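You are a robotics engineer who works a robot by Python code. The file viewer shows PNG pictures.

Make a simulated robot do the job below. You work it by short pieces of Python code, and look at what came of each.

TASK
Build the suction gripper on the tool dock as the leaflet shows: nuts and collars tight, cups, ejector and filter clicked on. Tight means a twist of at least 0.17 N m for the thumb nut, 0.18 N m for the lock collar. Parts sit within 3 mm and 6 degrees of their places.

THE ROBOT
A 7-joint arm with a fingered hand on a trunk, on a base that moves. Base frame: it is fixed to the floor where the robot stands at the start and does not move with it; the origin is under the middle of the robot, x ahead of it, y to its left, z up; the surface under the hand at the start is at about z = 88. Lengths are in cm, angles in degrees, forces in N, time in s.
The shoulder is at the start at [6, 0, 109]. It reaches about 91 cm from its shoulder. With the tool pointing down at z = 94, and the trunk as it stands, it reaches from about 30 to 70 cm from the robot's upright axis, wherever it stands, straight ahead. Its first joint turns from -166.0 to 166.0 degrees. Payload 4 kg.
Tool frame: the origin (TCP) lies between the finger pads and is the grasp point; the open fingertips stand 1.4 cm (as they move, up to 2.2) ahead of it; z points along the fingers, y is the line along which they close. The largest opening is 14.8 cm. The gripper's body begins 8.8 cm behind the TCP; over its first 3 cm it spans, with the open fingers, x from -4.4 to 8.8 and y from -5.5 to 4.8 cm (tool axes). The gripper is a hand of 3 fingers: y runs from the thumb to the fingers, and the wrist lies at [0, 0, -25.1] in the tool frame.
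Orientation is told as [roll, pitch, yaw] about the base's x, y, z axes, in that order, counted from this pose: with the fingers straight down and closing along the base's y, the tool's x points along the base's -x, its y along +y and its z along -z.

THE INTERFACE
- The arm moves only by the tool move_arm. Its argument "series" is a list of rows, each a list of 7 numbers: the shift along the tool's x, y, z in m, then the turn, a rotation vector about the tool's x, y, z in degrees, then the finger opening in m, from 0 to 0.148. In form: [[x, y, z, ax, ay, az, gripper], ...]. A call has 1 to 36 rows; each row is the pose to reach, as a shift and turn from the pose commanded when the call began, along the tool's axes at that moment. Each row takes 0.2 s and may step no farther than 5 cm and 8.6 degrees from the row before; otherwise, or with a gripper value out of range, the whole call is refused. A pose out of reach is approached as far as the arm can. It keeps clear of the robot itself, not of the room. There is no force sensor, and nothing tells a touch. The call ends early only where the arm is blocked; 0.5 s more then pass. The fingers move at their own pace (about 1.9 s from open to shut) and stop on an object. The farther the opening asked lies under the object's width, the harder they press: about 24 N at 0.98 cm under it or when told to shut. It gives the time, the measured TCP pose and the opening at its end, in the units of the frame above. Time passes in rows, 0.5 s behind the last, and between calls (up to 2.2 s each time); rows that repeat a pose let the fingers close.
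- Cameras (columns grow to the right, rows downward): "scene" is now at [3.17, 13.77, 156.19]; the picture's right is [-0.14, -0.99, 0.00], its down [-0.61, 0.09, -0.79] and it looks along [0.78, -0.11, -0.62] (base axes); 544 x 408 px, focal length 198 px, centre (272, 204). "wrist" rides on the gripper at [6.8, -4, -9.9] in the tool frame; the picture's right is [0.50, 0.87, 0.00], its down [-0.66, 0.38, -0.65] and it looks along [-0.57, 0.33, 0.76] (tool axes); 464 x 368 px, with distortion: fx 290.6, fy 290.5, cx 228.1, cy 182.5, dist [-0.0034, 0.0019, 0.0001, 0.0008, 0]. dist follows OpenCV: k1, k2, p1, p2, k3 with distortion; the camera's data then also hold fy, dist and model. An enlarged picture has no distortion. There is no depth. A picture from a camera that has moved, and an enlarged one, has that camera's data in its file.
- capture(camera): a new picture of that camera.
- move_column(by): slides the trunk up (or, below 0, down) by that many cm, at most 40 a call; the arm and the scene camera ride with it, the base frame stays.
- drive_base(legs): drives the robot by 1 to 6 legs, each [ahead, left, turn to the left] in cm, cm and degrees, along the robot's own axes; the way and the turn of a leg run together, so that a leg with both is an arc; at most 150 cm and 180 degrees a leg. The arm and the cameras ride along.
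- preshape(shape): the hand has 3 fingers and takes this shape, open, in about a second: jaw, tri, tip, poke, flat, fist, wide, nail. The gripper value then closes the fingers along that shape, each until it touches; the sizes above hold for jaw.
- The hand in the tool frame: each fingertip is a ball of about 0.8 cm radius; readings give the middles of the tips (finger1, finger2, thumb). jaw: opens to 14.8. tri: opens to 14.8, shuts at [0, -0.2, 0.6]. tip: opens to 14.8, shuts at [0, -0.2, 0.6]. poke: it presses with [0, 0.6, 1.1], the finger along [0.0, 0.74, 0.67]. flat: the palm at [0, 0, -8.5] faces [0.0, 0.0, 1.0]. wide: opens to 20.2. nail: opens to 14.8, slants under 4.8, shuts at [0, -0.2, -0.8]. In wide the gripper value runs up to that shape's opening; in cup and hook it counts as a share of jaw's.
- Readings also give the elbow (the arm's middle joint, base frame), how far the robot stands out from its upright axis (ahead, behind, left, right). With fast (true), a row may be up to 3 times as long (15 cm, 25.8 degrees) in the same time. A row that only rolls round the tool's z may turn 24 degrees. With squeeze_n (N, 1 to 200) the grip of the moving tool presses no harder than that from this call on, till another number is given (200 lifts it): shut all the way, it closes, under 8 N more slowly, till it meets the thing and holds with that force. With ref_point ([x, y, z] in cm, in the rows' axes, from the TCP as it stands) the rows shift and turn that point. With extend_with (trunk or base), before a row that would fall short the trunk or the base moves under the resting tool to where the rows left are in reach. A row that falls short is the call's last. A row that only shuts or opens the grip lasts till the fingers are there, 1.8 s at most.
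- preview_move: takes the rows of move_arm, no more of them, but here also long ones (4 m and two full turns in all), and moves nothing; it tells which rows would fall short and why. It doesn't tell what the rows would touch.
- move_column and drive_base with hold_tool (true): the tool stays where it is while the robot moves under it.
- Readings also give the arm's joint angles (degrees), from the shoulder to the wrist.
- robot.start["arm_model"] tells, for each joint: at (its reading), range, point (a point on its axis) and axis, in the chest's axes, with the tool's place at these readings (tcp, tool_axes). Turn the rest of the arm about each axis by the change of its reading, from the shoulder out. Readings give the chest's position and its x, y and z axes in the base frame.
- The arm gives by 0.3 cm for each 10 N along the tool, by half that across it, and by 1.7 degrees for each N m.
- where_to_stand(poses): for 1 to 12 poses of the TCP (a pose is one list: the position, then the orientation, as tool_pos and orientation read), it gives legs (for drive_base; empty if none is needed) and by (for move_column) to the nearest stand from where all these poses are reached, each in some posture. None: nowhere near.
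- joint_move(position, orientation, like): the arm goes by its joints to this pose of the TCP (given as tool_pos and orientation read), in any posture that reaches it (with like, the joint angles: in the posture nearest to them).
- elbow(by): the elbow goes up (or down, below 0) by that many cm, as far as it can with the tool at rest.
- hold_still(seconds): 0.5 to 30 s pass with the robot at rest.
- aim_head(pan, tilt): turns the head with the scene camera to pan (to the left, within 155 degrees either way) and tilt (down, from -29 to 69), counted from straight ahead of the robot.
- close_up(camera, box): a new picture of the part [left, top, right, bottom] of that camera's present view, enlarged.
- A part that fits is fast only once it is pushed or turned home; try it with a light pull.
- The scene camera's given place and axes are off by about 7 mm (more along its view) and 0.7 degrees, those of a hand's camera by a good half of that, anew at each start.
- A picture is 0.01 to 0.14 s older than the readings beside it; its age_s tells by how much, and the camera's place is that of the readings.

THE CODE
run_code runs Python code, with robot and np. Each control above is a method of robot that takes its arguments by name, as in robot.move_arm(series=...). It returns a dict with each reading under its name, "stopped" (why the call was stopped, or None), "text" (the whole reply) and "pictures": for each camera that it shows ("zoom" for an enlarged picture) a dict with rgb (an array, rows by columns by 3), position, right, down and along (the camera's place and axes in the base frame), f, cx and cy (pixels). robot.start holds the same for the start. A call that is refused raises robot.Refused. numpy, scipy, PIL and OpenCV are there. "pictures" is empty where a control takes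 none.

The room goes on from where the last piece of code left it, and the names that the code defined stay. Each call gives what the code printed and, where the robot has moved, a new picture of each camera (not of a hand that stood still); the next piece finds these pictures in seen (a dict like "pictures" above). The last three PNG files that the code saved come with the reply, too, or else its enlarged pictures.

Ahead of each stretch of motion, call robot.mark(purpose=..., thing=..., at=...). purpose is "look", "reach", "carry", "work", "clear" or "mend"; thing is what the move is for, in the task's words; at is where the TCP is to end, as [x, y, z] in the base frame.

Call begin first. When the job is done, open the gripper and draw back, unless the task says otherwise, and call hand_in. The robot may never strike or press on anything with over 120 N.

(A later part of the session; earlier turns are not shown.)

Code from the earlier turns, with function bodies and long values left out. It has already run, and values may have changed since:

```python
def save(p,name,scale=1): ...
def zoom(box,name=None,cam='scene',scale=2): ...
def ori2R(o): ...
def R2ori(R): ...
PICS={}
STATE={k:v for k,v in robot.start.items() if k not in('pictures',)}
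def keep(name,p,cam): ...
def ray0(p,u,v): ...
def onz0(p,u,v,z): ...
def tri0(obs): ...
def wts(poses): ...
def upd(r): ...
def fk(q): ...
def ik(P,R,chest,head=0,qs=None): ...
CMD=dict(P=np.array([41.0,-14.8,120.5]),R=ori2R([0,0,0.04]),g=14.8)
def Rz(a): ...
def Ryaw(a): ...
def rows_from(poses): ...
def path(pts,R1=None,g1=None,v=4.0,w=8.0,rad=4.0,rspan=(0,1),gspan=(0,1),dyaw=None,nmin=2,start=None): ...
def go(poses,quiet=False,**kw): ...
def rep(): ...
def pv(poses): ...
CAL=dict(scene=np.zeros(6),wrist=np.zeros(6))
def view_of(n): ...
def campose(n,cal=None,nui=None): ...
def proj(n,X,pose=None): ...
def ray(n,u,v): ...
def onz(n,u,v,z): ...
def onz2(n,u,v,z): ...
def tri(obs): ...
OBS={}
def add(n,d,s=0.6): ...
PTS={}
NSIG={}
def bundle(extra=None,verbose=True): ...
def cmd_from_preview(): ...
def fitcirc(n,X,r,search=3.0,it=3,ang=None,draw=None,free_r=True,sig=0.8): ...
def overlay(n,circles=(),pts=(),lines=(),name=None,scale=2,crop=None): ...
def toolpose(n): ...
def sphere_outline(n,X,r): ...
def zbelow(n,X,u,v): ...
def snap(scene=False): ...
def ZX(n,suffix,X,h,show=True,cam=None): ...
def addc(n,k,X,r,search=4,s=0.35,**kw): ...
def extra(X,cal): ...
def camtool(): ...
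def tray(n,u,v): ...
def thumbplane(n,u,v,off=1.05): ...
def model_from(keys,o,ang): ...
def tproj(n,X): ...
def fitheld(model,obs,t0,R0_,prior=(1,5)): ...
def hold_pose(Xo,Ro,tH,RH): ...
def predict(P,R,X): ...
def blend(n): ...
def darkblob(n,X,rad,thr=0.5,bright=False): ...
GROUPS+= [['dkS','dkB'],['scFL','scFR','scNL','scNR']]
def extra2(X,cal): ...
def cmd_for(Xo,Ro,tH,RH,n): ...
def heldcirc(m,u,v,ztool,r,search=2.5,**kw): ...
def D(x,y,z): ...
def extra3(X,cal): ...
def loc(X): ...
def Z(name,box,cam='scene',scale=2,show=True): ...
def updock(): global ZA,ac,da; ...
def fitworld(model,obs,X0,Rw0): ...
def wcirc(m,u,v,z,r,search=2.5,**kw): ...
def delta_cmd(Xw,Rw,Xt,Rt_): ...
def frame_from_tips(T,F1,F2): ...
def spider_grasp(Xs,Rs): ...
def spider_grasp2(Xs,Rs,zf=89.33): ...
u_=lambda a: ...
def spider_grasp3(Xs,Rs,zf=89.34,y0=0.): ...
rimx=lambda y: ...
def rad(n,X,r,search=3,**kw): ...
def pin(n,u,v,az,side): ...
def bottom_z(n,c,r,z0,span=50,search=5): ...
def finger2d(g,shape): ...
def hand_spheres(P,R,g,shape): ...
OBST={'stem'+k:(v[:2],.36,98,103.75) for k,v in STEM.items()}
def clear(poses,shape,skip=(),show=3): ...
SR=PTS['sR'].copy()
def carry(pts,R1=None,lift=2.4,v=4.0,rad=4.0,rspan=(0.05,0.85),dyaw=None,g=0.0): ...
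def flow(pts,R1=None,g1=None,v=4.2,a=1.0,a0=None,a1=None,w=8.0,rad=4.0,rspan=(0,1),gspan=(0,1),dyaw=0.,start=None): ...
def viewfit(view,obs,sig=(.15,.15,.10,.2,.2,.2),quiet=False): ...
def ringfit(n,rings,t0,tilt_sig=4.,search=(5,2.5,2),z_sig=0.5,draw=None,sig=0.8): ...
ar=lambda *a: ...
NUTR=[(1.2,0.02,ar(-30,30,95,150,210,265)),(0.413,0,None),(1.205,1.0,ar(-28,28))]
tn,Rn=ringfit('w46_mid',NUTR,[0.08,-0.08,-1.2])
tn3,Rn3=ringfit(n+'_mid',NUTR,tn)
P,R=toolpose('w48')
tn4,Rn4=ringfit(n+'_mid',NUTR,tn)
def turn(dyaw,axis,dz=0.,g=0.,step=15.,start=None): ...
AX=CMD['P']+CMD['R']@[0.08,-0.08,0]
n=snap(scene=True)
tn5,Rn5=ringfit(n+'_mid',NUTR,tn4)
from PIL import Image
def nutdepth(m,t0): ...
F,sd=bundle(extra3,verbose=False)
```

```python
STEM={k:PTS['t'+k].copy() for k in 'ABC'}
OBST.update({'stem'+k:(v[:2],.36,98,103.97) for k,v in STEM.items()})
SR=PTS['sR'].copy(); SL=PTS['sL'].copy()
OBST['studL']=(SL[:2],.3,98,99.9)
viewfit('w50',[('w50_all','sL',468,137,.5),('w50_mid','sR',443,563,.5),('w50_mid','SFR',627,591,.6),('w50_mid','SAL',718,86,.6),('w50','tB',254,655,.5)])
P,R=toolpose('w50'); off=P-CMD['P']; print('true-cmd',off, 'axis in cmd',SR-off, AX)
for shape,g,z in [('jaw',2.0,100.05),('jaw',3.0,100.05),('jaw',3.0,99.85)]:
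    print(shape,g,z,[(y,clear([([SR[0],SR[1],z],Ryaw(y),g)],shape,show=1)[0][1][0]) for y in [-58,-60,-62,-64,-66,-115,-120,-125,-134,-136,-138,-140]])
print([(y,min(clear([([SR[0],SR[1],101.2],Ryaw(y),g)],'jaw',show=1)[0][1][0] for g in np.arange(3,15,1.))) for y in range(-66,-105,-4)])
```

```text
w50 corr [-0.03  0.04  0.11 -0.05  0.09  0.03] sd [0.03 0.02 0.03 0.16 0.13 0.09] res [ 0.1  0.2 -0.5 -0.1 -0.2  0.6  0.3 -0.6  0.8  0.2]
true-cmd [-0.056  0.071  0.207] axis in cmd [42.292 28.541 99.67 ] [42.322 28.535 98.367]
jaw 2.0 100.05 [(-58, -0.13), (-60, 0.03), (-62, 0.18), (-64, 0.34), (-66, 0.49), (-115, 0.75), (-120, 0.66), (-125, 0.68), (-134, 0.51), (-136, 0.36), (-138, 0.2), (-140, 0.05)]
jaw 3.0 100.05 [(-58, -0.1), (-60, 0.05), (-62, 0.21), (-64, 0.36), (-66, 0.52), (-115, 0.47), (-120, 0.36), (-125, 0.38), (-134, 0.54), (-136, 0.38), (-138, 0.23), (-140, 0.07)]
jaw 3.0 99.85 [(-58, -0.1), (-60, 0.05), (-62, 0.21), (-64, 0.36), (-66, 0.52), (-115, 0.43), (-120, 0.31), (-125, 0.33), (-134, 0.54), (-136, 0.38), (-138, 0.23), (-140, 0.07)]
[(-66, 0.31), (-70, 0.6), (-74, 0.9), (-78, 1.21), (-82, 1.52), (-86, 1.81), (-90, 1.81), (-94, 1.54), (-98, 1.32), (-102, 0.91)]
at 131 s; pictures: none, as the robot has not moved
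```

```python
AX=np.array([42.30,28.53])
robot.mark(purpose='work',thing='thumb nut',at=[42.3,28.53,100.0])
ps=[(CMD['P']+[0,0,0.1],CMD['R'],3.0)]
ps+=flow([[AX[0],AX[1],101.15]],R1=Ryaw(-86),g1=4.2,start=ps[0],v=1.2,w=8)
go(ps,quiet=True)
r=upd(robot.preshape(shape='jaw')); CMD['g']=14.8; print(r['opening'],r['fingertips'])
ps=flow([[AX[0],AX[1],100.0]],R1=Ryaw(-62),g1=3.0,v=.2,gspan=(0,.8),rspan=(.3,1)); print(len(ps))
# keep the height till the fingers are nearly in
ps=[(np.array([p[0],p[1],np.interp(i/(len(ps)-1),[0,.55,1],[101.15,101.1,100.0])]),R,g) for i,(p,R,g) in enumerate(ps)]
go(ps)
n=snap(scene=True); blend(n)
Z(n+'_mid',[130,70,330,228.6],'wrist'); ZX('s'+n[1:],'dock',D(0,-2,101),25)
```

```text
14.14 [[6.9, 4.03, 0.61], [-6.93, 4.1, 0.51], [0.03, -8.06, 0.69]]
6
t 136.4 pos [42.14, 28.58, 100.05] err [-0.16  0.05  0.05] ori [0.0, -0.2, -62.0] cmd [  0.   0. -62.] open 5.09 
  tips [[2.67, 1.55, 0.59], [-2.48, 1.46, 0.58], [-0.05, -3.95, 0.62]] q [-48.3, 18.5, -8.1, 118.6, 3.6, 43.3, 10.0] chest [7.06, 3.13, 115.35]
w51 tool [ 42.224  28.649 100.116] -cmd [-0.076  0.119  0.116] rot [-0.092  0.003  0.084]
at 137 s; pictures: scene, wrist, w51_mid.png, s51_dock.png
```

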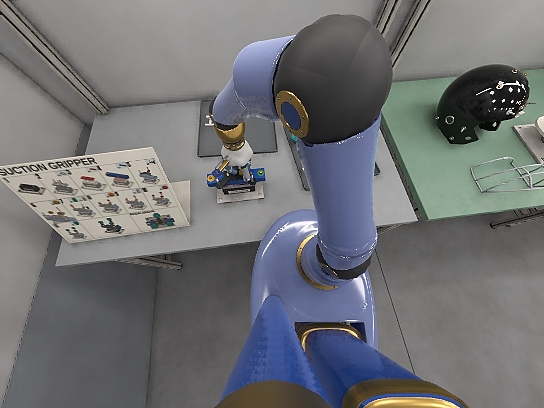

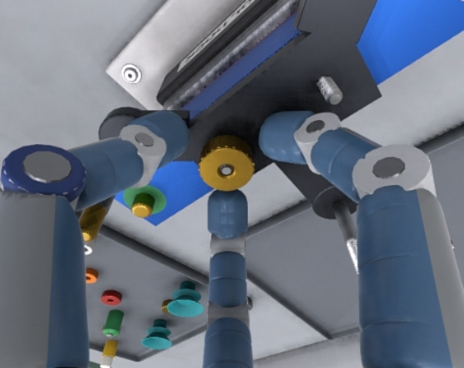

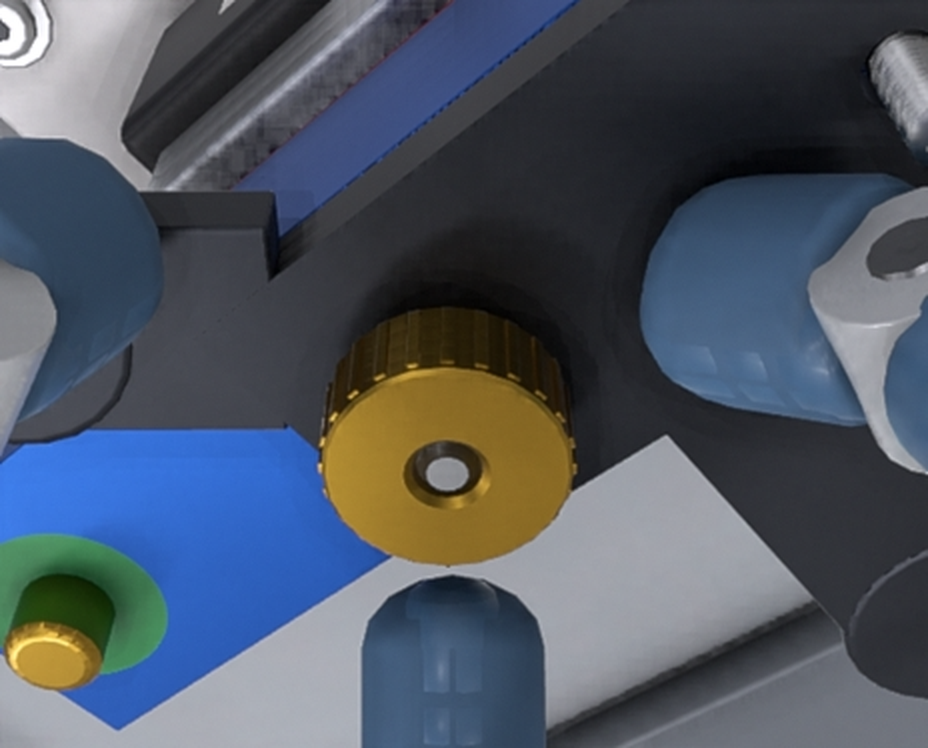

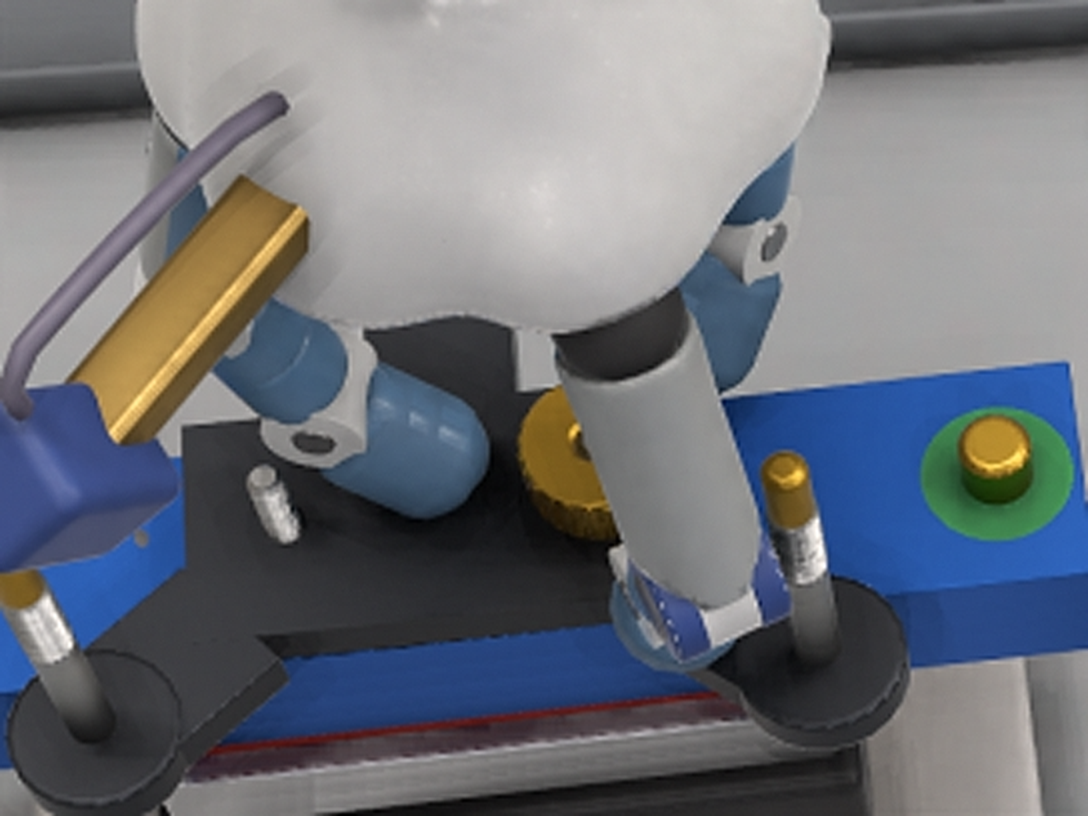

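```python
Z('w51_nut',[185,140,265,203.4],'wrist',show=False)
nutdepth('w51_nut',[0.0,-0.05,0.2])
viewfit('w51',[('w51_mid','sR',447,473,.5),('w51_mid','SFR',668,435,.6)][:1])
P0=CMD['P'].copy()
ps=[(P0,Ryaw(-62),0.0)]+[(P0,Ryaw(-62-75*k/4),0.0) for k in (1,2,3,4)]
go(ps,squeeze_n=10)
n=snap(scene=True); blend(n)
Z(n+'_mid',[130,70,330,228.6],'wrist'); Z(n+'_nut',[185,140,265,203.4],'wrist'); ZX('s'+n[1:],'dock',D(0,-2,101),25)
nutdepth(n+'_nut',[0.0,-0.05,0.2])
```

```text
w51_nut held [ 0.184 -0.167 -0.061 -0.787 -0.411] sd [0.025 0.014 0.036 0.349 0.474] inl [0.21, 0.25]
  stud top r 0.214 used 0.32, above nut top by -0.044 nut top [ 42.007  28.657 100.103]
w51 corr [-0.02  0.08 -0.02  0.03  0.02  0.01] sd [0.07 0.06 0.09 0.19 0.19 0.2 ] res [ 0. -0.]
t 139.2 pos [42.17, 28.53, 100.03] err [-0.13  0.    0.03] ori [0.0, -0.1, -137.1] cmd [   0.    0. -137.] open 2.06 
  tips [[1.53, 0.79, 0.53], [-1.52, 0.8, 0.5], [0.0, -1.62, 0.52]] q [-61.8, 19.8, -23.9, 118.6, 11.4, 43.8, 78.0] chest [7.07, 3.11, 115.35]
w52 tool [ 42.363  28.631 100.081] -cmd [0.063 0.101 0.081] rot [-0.172 -0.043 -0.117]
w52_nut held [-0.105  0.017  0.362 -0.277  2.741] sd [0.02  0.012 0.029 0.312 0.398] inl [0.24, 0.28]
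  stud top r 0.204 used 0.29, above nut top by 0.158 nut top [42.218 28.471 99.666]
at 139 s; pictures: scene, wrist, w52_mid.png, w52_nut.png, s52_dock.png
```

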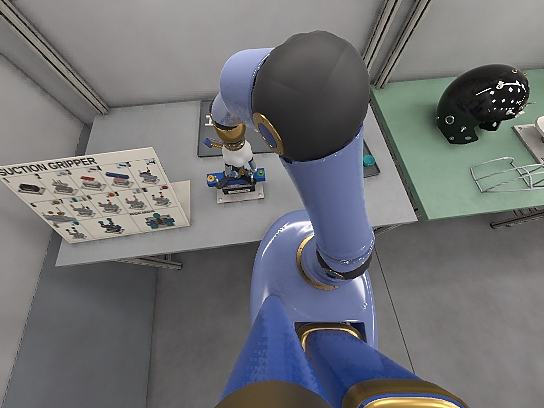

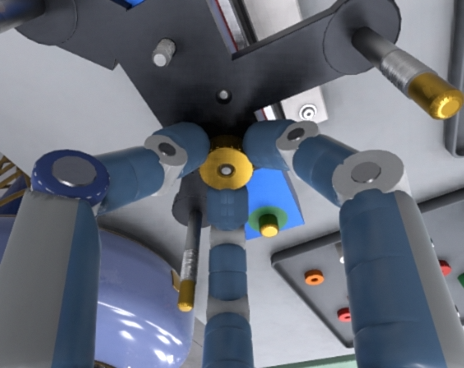

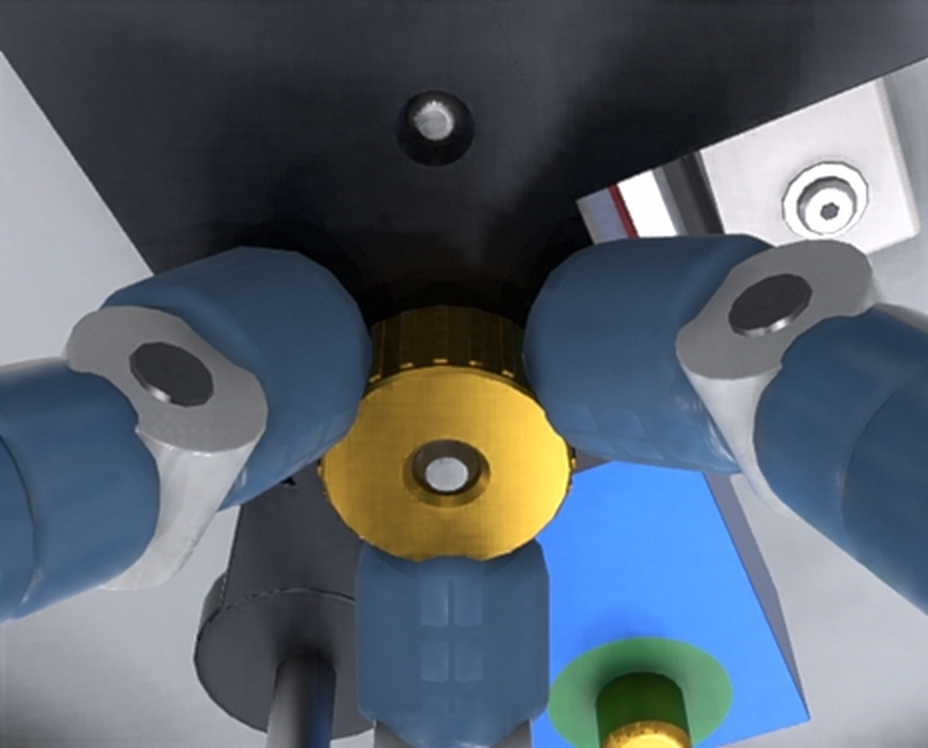

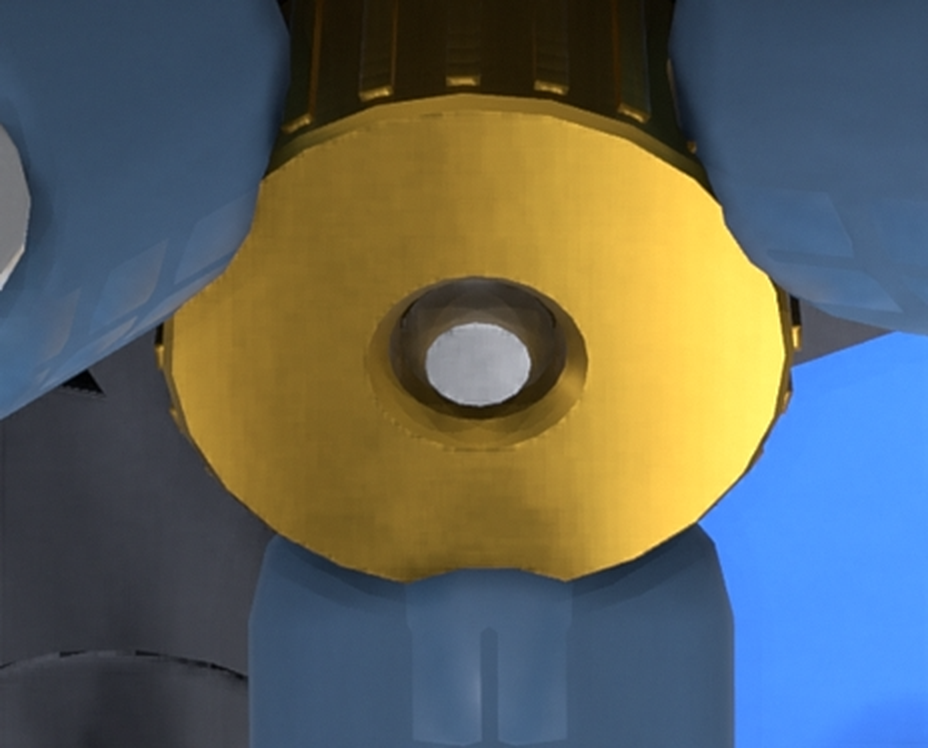

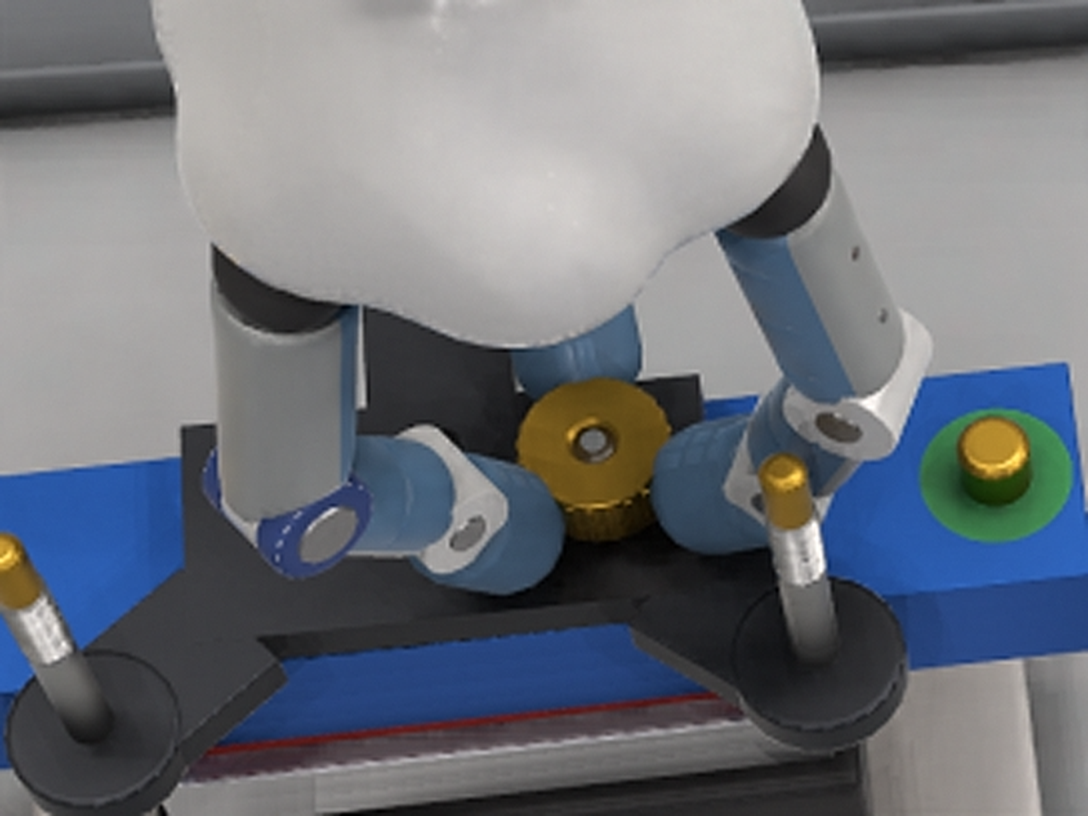

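```python
def nutdepth(m,S,h0):
    """height of the stud's top over the nut's top, from one wrist enlargement"""
    p=PICS[m]; im=np.asarray(p['rgb'],float); u0,v0=proj(m,S); yy,xx=np.mgrid[:im.shape[0],:im.shape[1]]
    sc=p['f']/13.; mk=(np.hypot(xx-u0,yy-v0)<.45*sc)&(im[...,2]>0.8*im[...,0])
    thr=0.75*np.percentile(im[...,2][mk],92); mk&=im[...,2]>thr
    from scipy.ndimage import label,binary_opening
    lb,k=label(binary_opening(mk,iterations=3)); big=1+np.argmax([(lb==i).sum() for i in range(1,k+1)]); u,v=xx[lb==big].mean()+.5,yy[lb==big].mean()+.5
    c,rr,rms,sh=fitcirc(m,onz(m,u,v,S[2]),0.2,4); P,R=toolpose(m); best=None
    import io,contextlib
    for h in h0+np.array([-.1,-.05,0,.05,.1,.15]):
        b=io.StringIO()
        with contextlib.redirect_stdout(b): t,Rr=ringfit(m,[(1.2,0.045,ar(-30,30,100,150,210,260)),(0.413,0,ar(70,290))],(c-[0,0,h]-P)@R,tilt_sig=.3,search=(6,3,2),z_sig=.02)
        q=eval(b.getvalue().split('inl')[1]); 
        if best is None or sum(q)>best[0]: best=(sum(q),t,q)
    X=P+R@best[1]; C,d=ray(m,*proj(m,c)); s=np.linalg.lstsq(np.stack([d,-np.array([0,0,1.])],1),X-C,rcond=None)[0]
    print(m,'stud r %.3f/%.2f'%(rr,sh),best[2],'stud above nut %.3f'%s[1],'stud in tool',((c-P)@R).round(2)); return s[1]
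nutdepth('w50_nut',SR,0);nutdepth('w51_nut',SR,0); nutdepth('w52_nut',SR,0)
def strokes(k,y0,dy,P0,dz=0.,gopen=2.9,nr=4):
    ps=[]; P=np.array(P0,float)
    for i in range(k):
        ps.append((P.copy(),Ryaw(y0-dy),gopen)); ps+=[(P.copy(),Ryaw(y0-dy+dy*j/nr),gopen) for j in range(1,nr+1)]
        ps.append((P.copy(),Ryaw(y0),0.)); ps+=[(P.copy(),Ryaw(y0-dy*j/nr),0.) for j in range(1,nr+1)]
    return ps
go(strokes(3,-62,75,CMD['P']))
n=snap(scene=True); blend(n)
Z(n+'_nut',[185,140,265,203.4],'wrist'); nutdepth(n+'_nut',SR,0.05)
```

```text
w50_nut stud r 0.200/1.00 [0.62, 0.96] stud above nut -0.022 stud in tool [ 0.07 -0.11 -1.3 ]
w51_nut stud r 0.200/1.00 [0.71, 0.88] stud above nut -0.023 stud in tool [-0.06  0.01  0.14]
w52_nut stud r 0.201/1.00 [0.64, 0.75] stud above nut -0.001 stud in tool [-0.07  0.    0.15]
t 150.3 pos [42.17, 28.61, 99.85] err [-0.13  0.08 -0.15] ori [-0.1, -0.4, -137.1] cmd [   0.    0. -137.] open 2.03 
  tips [[1.49, 0.91, 0.58], [-1.38, 0.7, 0.52], [0.0, -1.62, 0.52]] q [-61.9, 19.7, -24.1, 118.5, 11.5, 44.2, 77.8] chest [7.01, 3.09, 115.16]
w53 tool [ 42.213  28.54  100.002] -cmd [-0.087  0.01   0.002] rot [-0.172  0.223 -0.074]
w53_nut stud r 0.200/1.00 [0.62, 0.93] stud above nut 0.058 stud in tool [ 0.02 -0.03  0.09]
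at 150 s; pictures: scene, wrist, w53_nut.png
```

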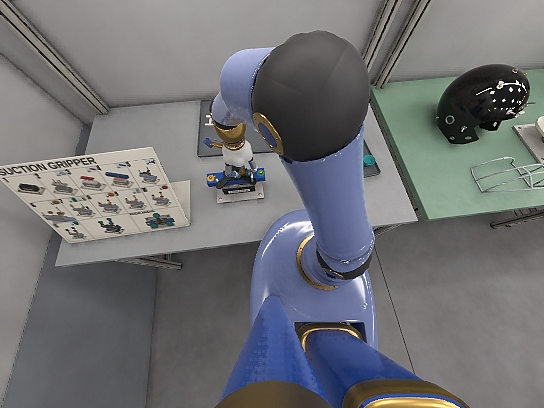

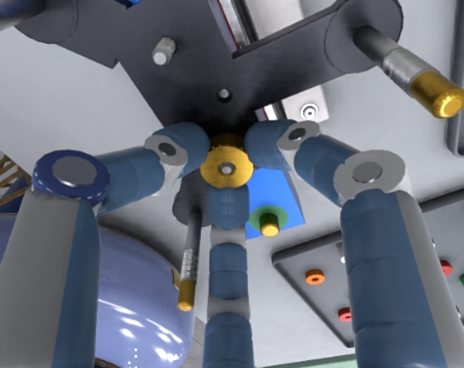

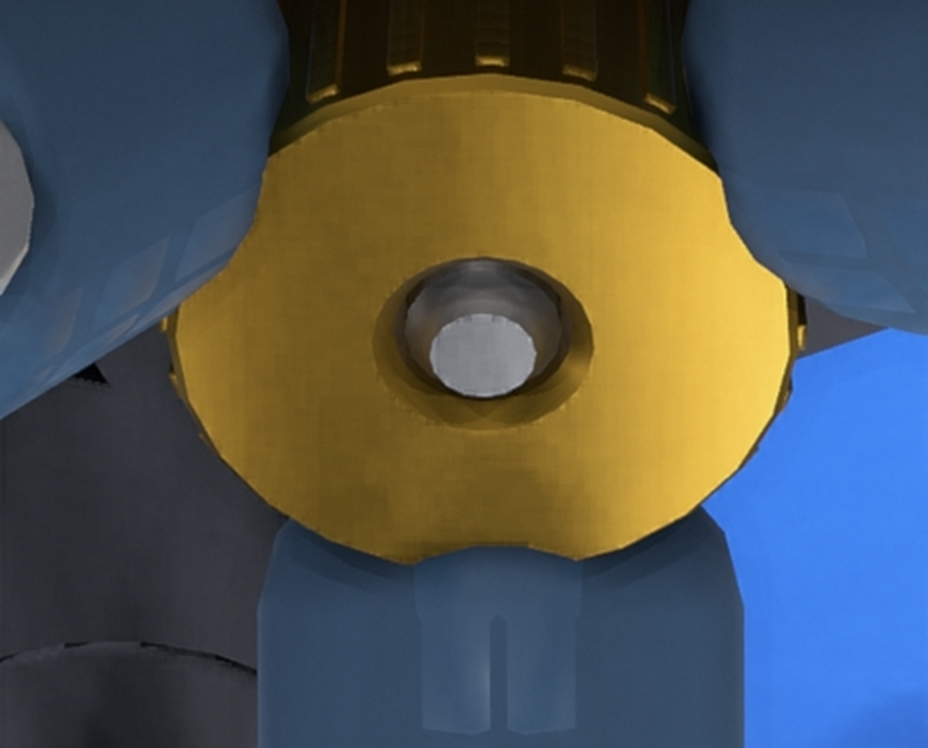

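```python
FAZ={'f1':150,'f2':30,'th':-90}
def orbit_poses(S,z,yaw,f,g,rho,th):
    e=u_(yaw+FAZ[f])[:2]*(g/2+.8)
    return [(np.r_[np.array(S[:2])+rho*np.array([np.cos(np.radians(t)),np.sin(np.radians(t))])-e,z],Ryaw(yaw),g) for t in th]
print(u_(30))
def search_orbit(S,z,skip=()):
    out=[]
    for g in (3.6,4.2,5,6):
        for yaw in range(-180,180,5):
            c=clear(orbit_poses(S,z,yaw,'f2',g,1.95,range(0,360,20)),'jaw',skip=skip,show=2)
            out.append((c[0][1][0],g,yaw+30,c[0][0],c[1]))
    out.sort(key=lambda x:-x[0]); return out
o=search_orbit(SR,100.0)
for x in o[:14]: print(x)
```

```text
[0.866 0.5   0.   ]
(0.51, 4.2, -50, 'studL', ('stemC', (0.79, 8)))
(0.45, 4.2, -55, 'studL', ('stemB', (1.05, 11)))
(0.33, 6, 125, 'portG', ('stemB', (1.4, 12)))
(0.26, 6, 130, 'portG', ('stemB', (1.36, 12)))
(0.21, 5, 125, 'portG', ('stemB', (0.85, 7)))
(0.16, 5, 130, 'portG', ('stemB', (1.26, 7)))
(0.11, 4.2, -45, 'studL', ('stemC', (0.23, 8)))
(0.09, 5, -50, 'studL', ('stemC', (0.49, 8)))
(0.08, 3.6, -55, 'studL', ('stemB', (1.06, 11)))
(0.07, 3.6, -50, 'studL', ('stemC', (1.02, 8)))
(0.06, 5, -55, 'studL', ('stemC', (1.01, 8)))
(0.03, 6, 120, 'portG', ('stemB', (1.11, 6)))
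(0.0, 4.2, -60, 'studL', ('stemB', (0.88, 10)))
(-0.0, 5, 120, 'portG', ('stemB', (0.47, 7)))
at 150 s; pictures: none, as the robot has not moved
```

```python
def spin(S,z,yaw,f,g,total,rho=1.97,far=0.1,step=20.,t0=None):
    az=yaw+FAZ[f]; t0=az if t0 is None else t0; n=int(round(total/step))+1; t=np.arange(1,n+1)/n; e=1.2/n
    u=np.where(t<e,t*t/(2*e),np.where(t>1-e,1-e-(1-t)**2/(2*e),t-e/2))/(1-e); th=t0-total*u; out=[]
    for x in th:
        r=rho+far*max(0,-np.cos(np.radians(x-az))); out+=orbit_poses(S,z,yaw,f,g,r,[x])
    return out
P0=CMD['P'].copy(); st=orbit_poses(AX,100.0,-82,'f2',4.2,1.97,[-52])[0]
ps=[(P0,Ryaw(-137),2.9),(P0,Ryaw(-119),2.9),(P0,Ryaw(-101),2.9),(P0,Ryaw(-88),4.2),(P0+.3*(st[0]-P0),Ryaw(-82),4.2),(P0+.7*(st[0]-P0),Ryaw(-82),4.2),st]
ps+=spin(AX,100.0,-82,'f2',4.2,360)
print(len(ps),clear(ps[1:],'jaw'))
robot.mark(purpose='work',thing='thumb nut',at=st[0].tolist())
go(ps)
n=snap(scene=True); blend(n)
Z(n+'_mid',[130,70,330,228.6],'wrist'); ZX(n,'nut',SR,40); nutdepth(n+'_nut',SR,0.15)
```

```text
26 [('stemA', (0.35, 0)), ('studL', (0.63, 17)), ('stemC', (0.99, 13))]
t 156.6 pos [41.7, 29.19, 100.0] err [-0.03 -0.07  0.  ] ori [0.2, -0.2, -82.0] cmd [  0.   0. -82.] open 4.36 
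  tips [[2.53, 1.36, 0.58], [-2.51, 1.52, 0.61], [0.01, -2.84, 0.5]] q [-54.0, 18.7, -13.0, 118.5, 5.6, 43.3, 29.6] chest [7.1, 3.1, 115.28]
w54 tool [ 41.739  29.403 100.07 ] -cmd [0.012 0.14  0.07 ] rot [-0.268 -0.356  0.037]
w54_nut stud r 0.199/1.00 [0.62, 0.93] stud above nut 0.072 stud in tool [-0.78  0.38  0.14]
at 157 s; pictures: scene, wrist, w54_mid.png, w54_nut.png
```

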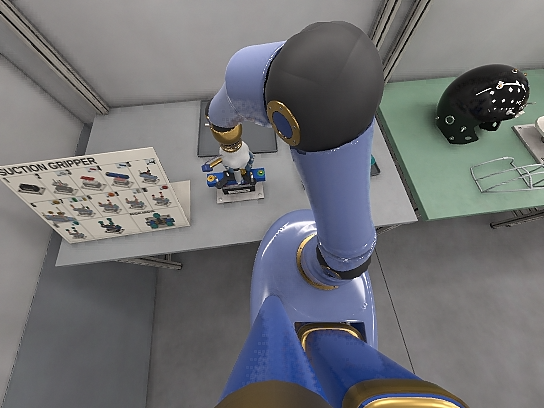

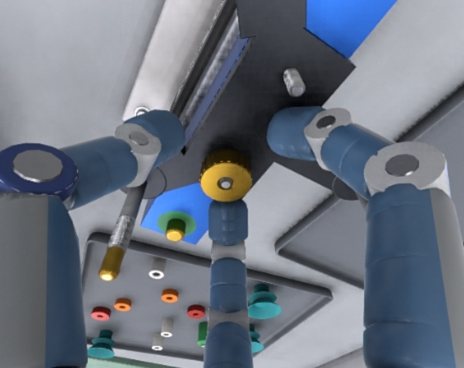

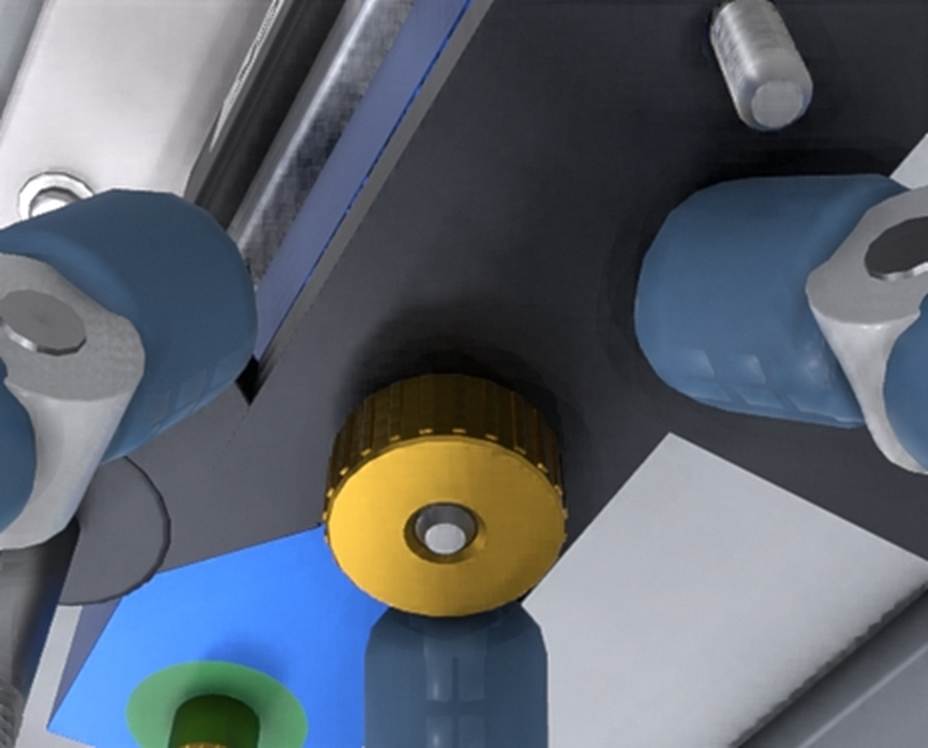

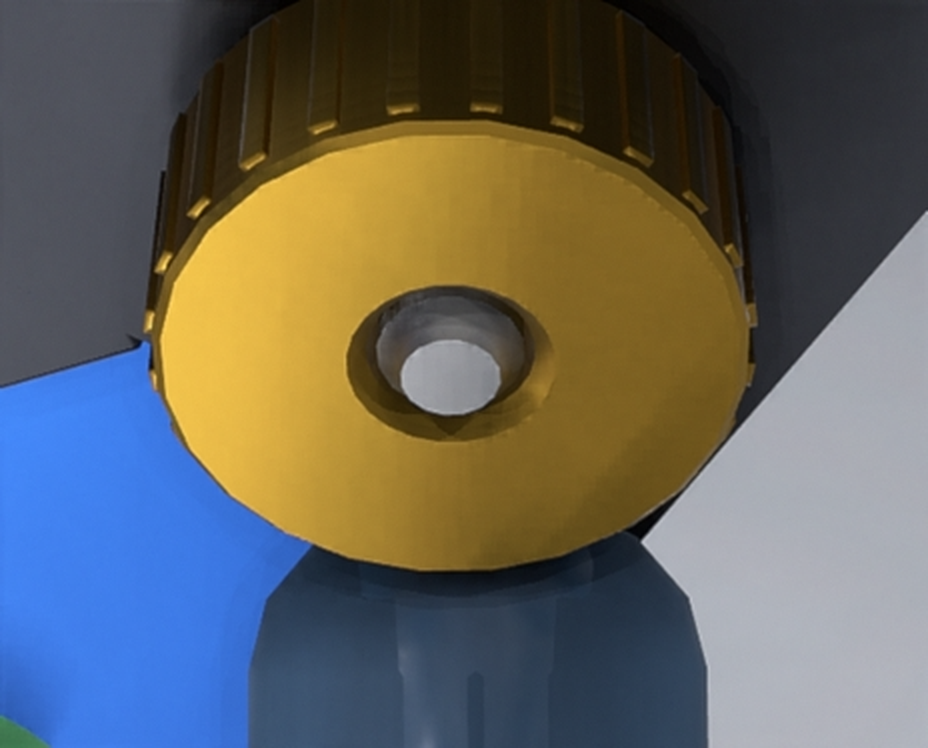

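```python
ps=orbit_poses(AX,100.0,-82,'f2',4.2,1.68,[-52])+spin(AX,100.0,-82,'f2',4.2,360,rho=1.68)
print(len(ps),clear(ps,'jaw'))
go(ps)
n=snap(scene=True); blend(n)
Z(n+'_mid',[130,70,330,228.6],'wrist'); ZX(n,'nut',SR,40); nutdepth(n+'_nut',SR,0.15)
```

```text
20 [('studL', (0.34, 12)), ('stemC', (1.28, 8)), ('stemB', (1.38, 5))]
t 160.8 pos [41.5, 29.51, 99.96] err [-0.05  0.02 -0.04] ori [0.3, -0.2, -82.0] cmd [  0.   0. -82.] open 4.42 
  tips [[2.53, 1.36, 0.58], [-2.62, 1.39, 0.66], [0.01, -2.84, 0.5]] q [-53.7, 18.6, -12.1, 118.6, 5.2, 43.2, 30.5] chest [7.11, 3.09, 115.28]
w55 tool [ 41.579  29.704 100.042] -cmd [0.03  0.212 0.042] rot [-0.113 -0.46  -0.035]
w55_nut stud r 0.199/1.00 [0.74, 0.96] stud above nut 0.095 stud in tool [-1.11  0.51  0.13]
at 161 s; pictures: scene, wrist, w55_mid.png, w55_nut.png
```

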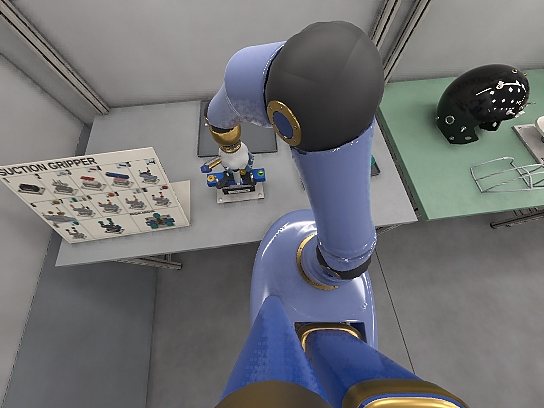

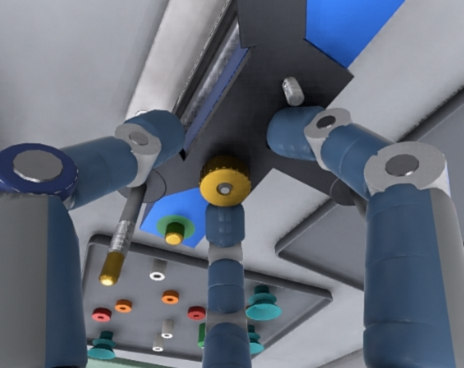

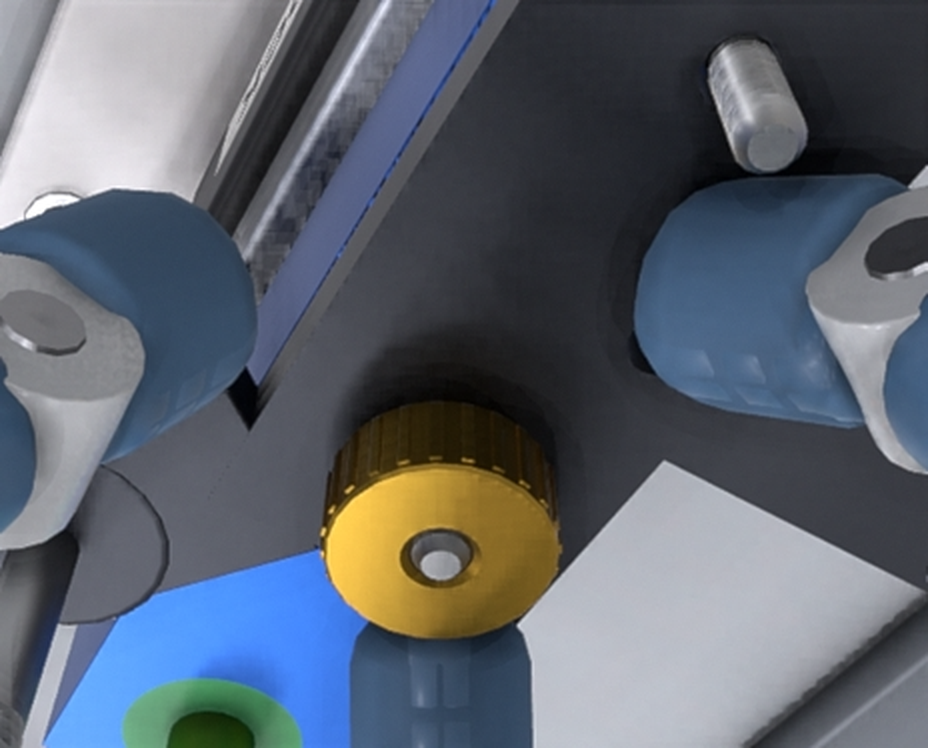

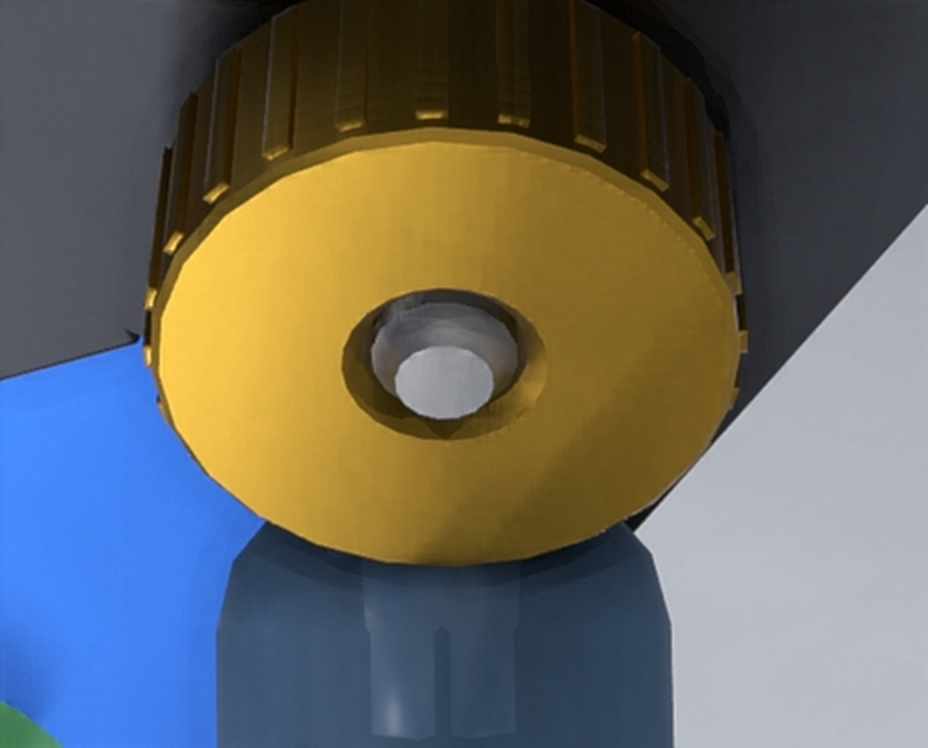

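```python
def strokes(k,y0,dy,P0,gopen=2.85,gshut=1.3,nr=4,first=False):
    ps=[]; P=np.array(P0,float)
    for i in range(k):
        if not(first and i==0):
            ps.append((P.copy(),Ryaw(y0-dy),gopen)); ps+=[(P.copy(),Ryaw(y0-dy+dy*j/nr),gopen) for j in range(1,nr+1)]
        ps.append((P.copy(),Ryaw(y0),gshut)); ps+=[(P.copy(),Ryaw(y0-dy*j/nr),gshut) for j in range(1,nr+1)]
    return ps
Pc=np.r_[AX,100.0]
robot.mark(purpose='work',thing='thumb nut',at=Pc.tolist())
ps=flow([Pc],R1=Ryaw(-62),g1=2.85,rspan=(.3,1),v=1,w=8)
ps+=strokes(3,-62,75,Pc,first=True)
print(len(ps),clear(ps,'jaw'))
t0=STATE['time']; go(ps,squeeze_n=12)
n=snap(); blend(n); ZX(n,'nut',SR,40); h=nutdepth(n+'_nut',SR,0.15)
```

```text
29 [('stemB', (0.08, 24)), ('stemA', (0.38, 20)), ('studL', (1.06, 0))]
t 168.4 pos [42.43, 28.54, 100.02] err [0.13 0.01 0.02] ori [0.0, -0.3, -137.2] cmd [   0.    0. -137.] open 2.49 
  tips [[1.39, 0.63, 0.39], [-1.39, 1.0, 0.33], [0.06, -1.82, 0.51]] q [-61.8, 19.8, -24.0, 118.4, 11.5, 44.2, 77.9] chest [7.12, 3.08, 115.27]
w56 tool [ 42.355  28.481 100.053] -cmd [ 0.055 -0.049  0.053] rot [-0.159  0.283 -0.287]
w56_nut stud r 0.199/1.00 [0.64, 0.96] stud above nut 0.144 stud in tool [-0.11 -0.08  0.14]
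at 168 s; pictures: scene, wrist, w56_nut.png
```

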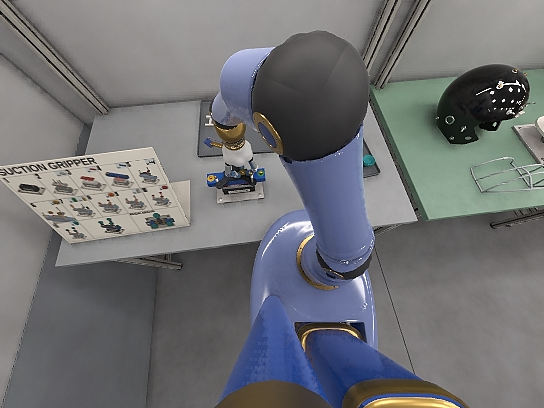

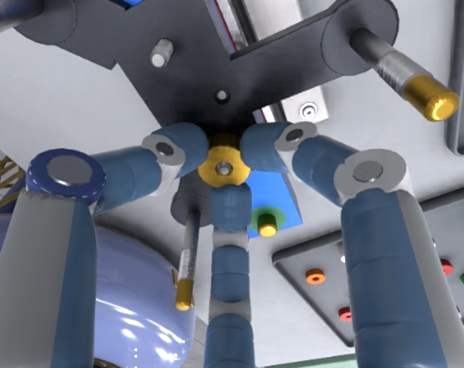

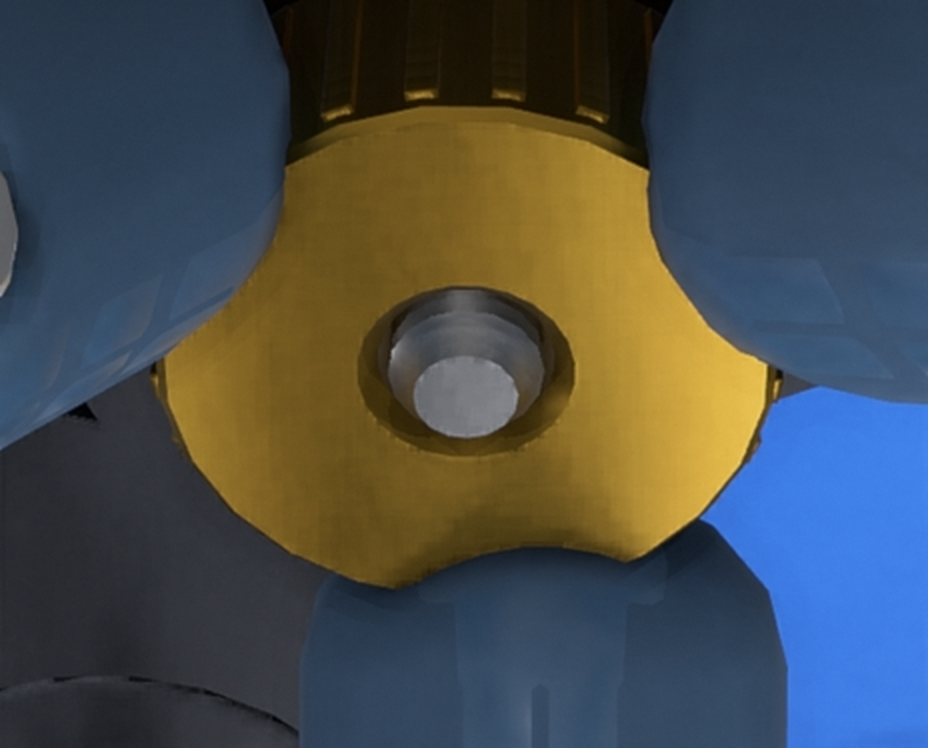

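```python
def strokes(k,y0,dy,P0,gopen=2.85,gshut=0.8,first=False,prof=(.31,.62,.9,1.)):
    ps=[]; P=np.array(P0,float)
    for i in range(k):
        if not(first and i==0):
            ps.append((CMD['P'].copy() if i==0 else P.copy(),Ryaw(y0-dy),gopen))
            if i==0 and np.linalg.norm(P-CMD['P'])>1e-6: ps.append((P.copy(),Ryaw(y0-dy+6),gopen))
            ps+=[(P.copy(),Ryaw(y0-dy+dy*j),gopen) for j in prof]
        ps.append((P.copy(),Ryaw(y0),gshut)); ps+=[(P.copy(),Ryaw(y0-dy*j),gshut) for j in prof]
    return ps
Pc=np.r_[AX+[-0.05,0.0],99.87]
ps=strokes(3,-62,75,Pc); print(len(ps))
go(ps,squeeze_n=9)
n=snap(); blend(n); ZX(n,'nut',SR,40); h=nutdepth(n+'_nut',SR,0.2)
```

```text
31
t 177.1 pos [42.18, 28.48, 99.82] err [-0.07 -0.05 -0.05] ori [0.1, 0.2, -137.1] cmd [   0.    0. -137.] open 1.83 
  tips [[1.49, 0.86, 0.62], [-1.42, 0.84, 0.59], [-0.09, -1.72, 0.52]] q [-61.9, 19.6, -23.8, 119.1, 11.2, 43.2, 78.3] chest [7.08, 3.08, 115.3]
w57 tool [42.08  28.452 99.972] -cmd [-0.17  -0.078  0.102] rot [-0.052 -0.361 -0.107]
w57_nut stud r 0.199/1.00 [0.62, 0.96] stud above nut 0.186 stud in tool [0.01 0.02 0.01]
at 177 s; pictures: scene, wrist, w57_nut.png
```

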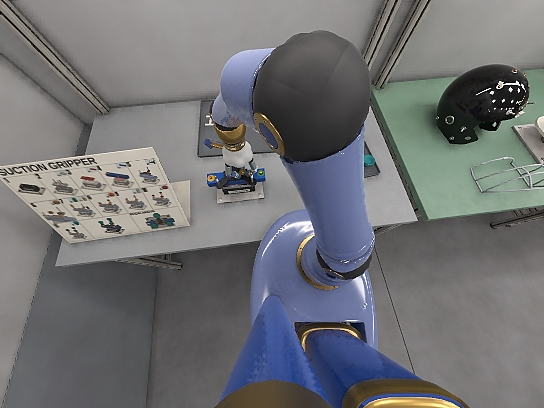

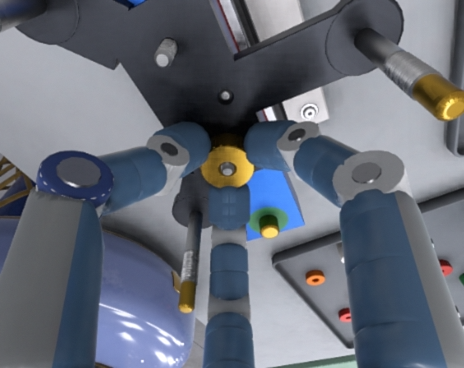

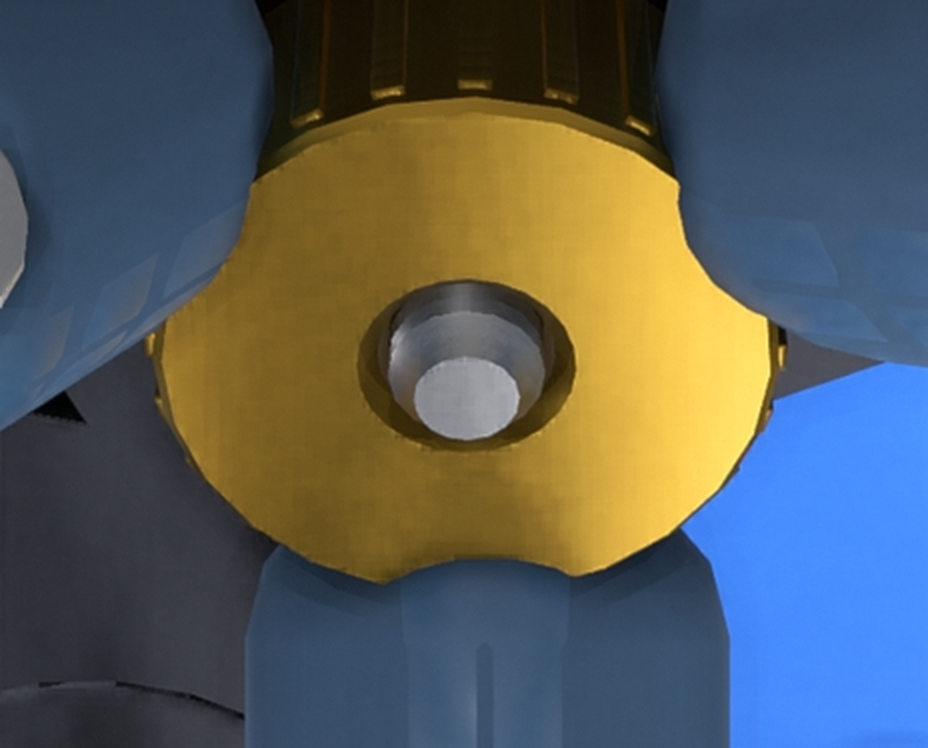

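```python
H=[h]
for i in range(3):
    go(strokes(3,-62,75,Pc,gopen=2.9,gshut=0.,prof=(.25,.5,.75,1.)),squeeze_n=10)
    n=snap(); blend(n); ZX(n,'nut',SR,40); h=nutdepth(n+'_nut',SR,H[-1]+.03); H.append(h)
    if H[-1]-H[-2]<0.045 or min(t[2] for t in STATE['fingertips'])<0.35: break
print(np.round(H,3))
```

```text
t 187.4 pos [42.19, 28.52, 99.78] err [-0.06 -0.01 -0.09] ori [-0.2, -0.1, -137.4] cmd [   0.    0. -137.] open 2.09 
  tips [[1.47, 0.67, 0.58], [-1.44, 0.88, 0.53], [0.02, -1.76, 0.52]] q [-61.8, 19.7, -23.9, 118.8, 11.7, 43.8, 77.9] chest [7.11, 3.1, 115.23]
w58 tool [42.199 28.601 99.888] -cmd [-0.051  0.071  0.018] rot [ 0.006  0.226 -0.326]
w58_nut stud r 0.198/0.97 [0.57, 0.84] stud above nut 0.238 stud in tool [ 0.02 -0.03 -0.02]
t 198.3 pos [42.2, 28.48, 99.78] err [-0.05 -0.05 -0.09] ori [0.1, 0.1, -137.1] cmd [   0.    0. -137.] open 2.18 
  tips [[1.47, 0.9, 0.5], [-1.37, 0.81, 0.54], [-0.02, -1.8, 0.55]] q [-61.8, 19.6, -23.8, 119.1, 11.2, 43.3, 78.2] chest [7.1, 3.09, 115.27]
w59 tool [ 42.088  28.612 100.009] -cmd [-0.162  0.082  0.139] rot [-0.106 -0.117 -0.105]
w59_nut stud r 0.199/1.00 [0.57, 0.77] stud above nut 0.296 stud in tool [ 0.03 -0.04  0.01]
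t 208.4 pos [42.18, 28.47, 99.78] err [-0.07 -0.06 -0.09] ori [0.1, -0.1, -137.1] cmd [   0.    0. -137.] open 2.11 
  tips [[1.47, 0.9, 0.5], [-1.46, 0.9, 0.5], [-0.02, -1.8, 0.55]] q [-60.9, 19.5, -22.7, 119.0, 10.6, 43.5, 78.7] chest [7.1, 3.1, 115.27]
w60 tool [42.184 28.584 99.932] -cmd [-0.066  0.054  0.062] rot [-0.177 -0.034  0.05 ]
w60_nut stud r 0.198/1.00 [0.69, 0.68] stud above nut 0.348 stud in tool [ 0.04 -0.05 -0.01]
[0.186 0.238 0.296 0.348]
at 208 s; pictures: scene, wrist, w58_nut.png, w59_nut.png, w60_nut.png
```

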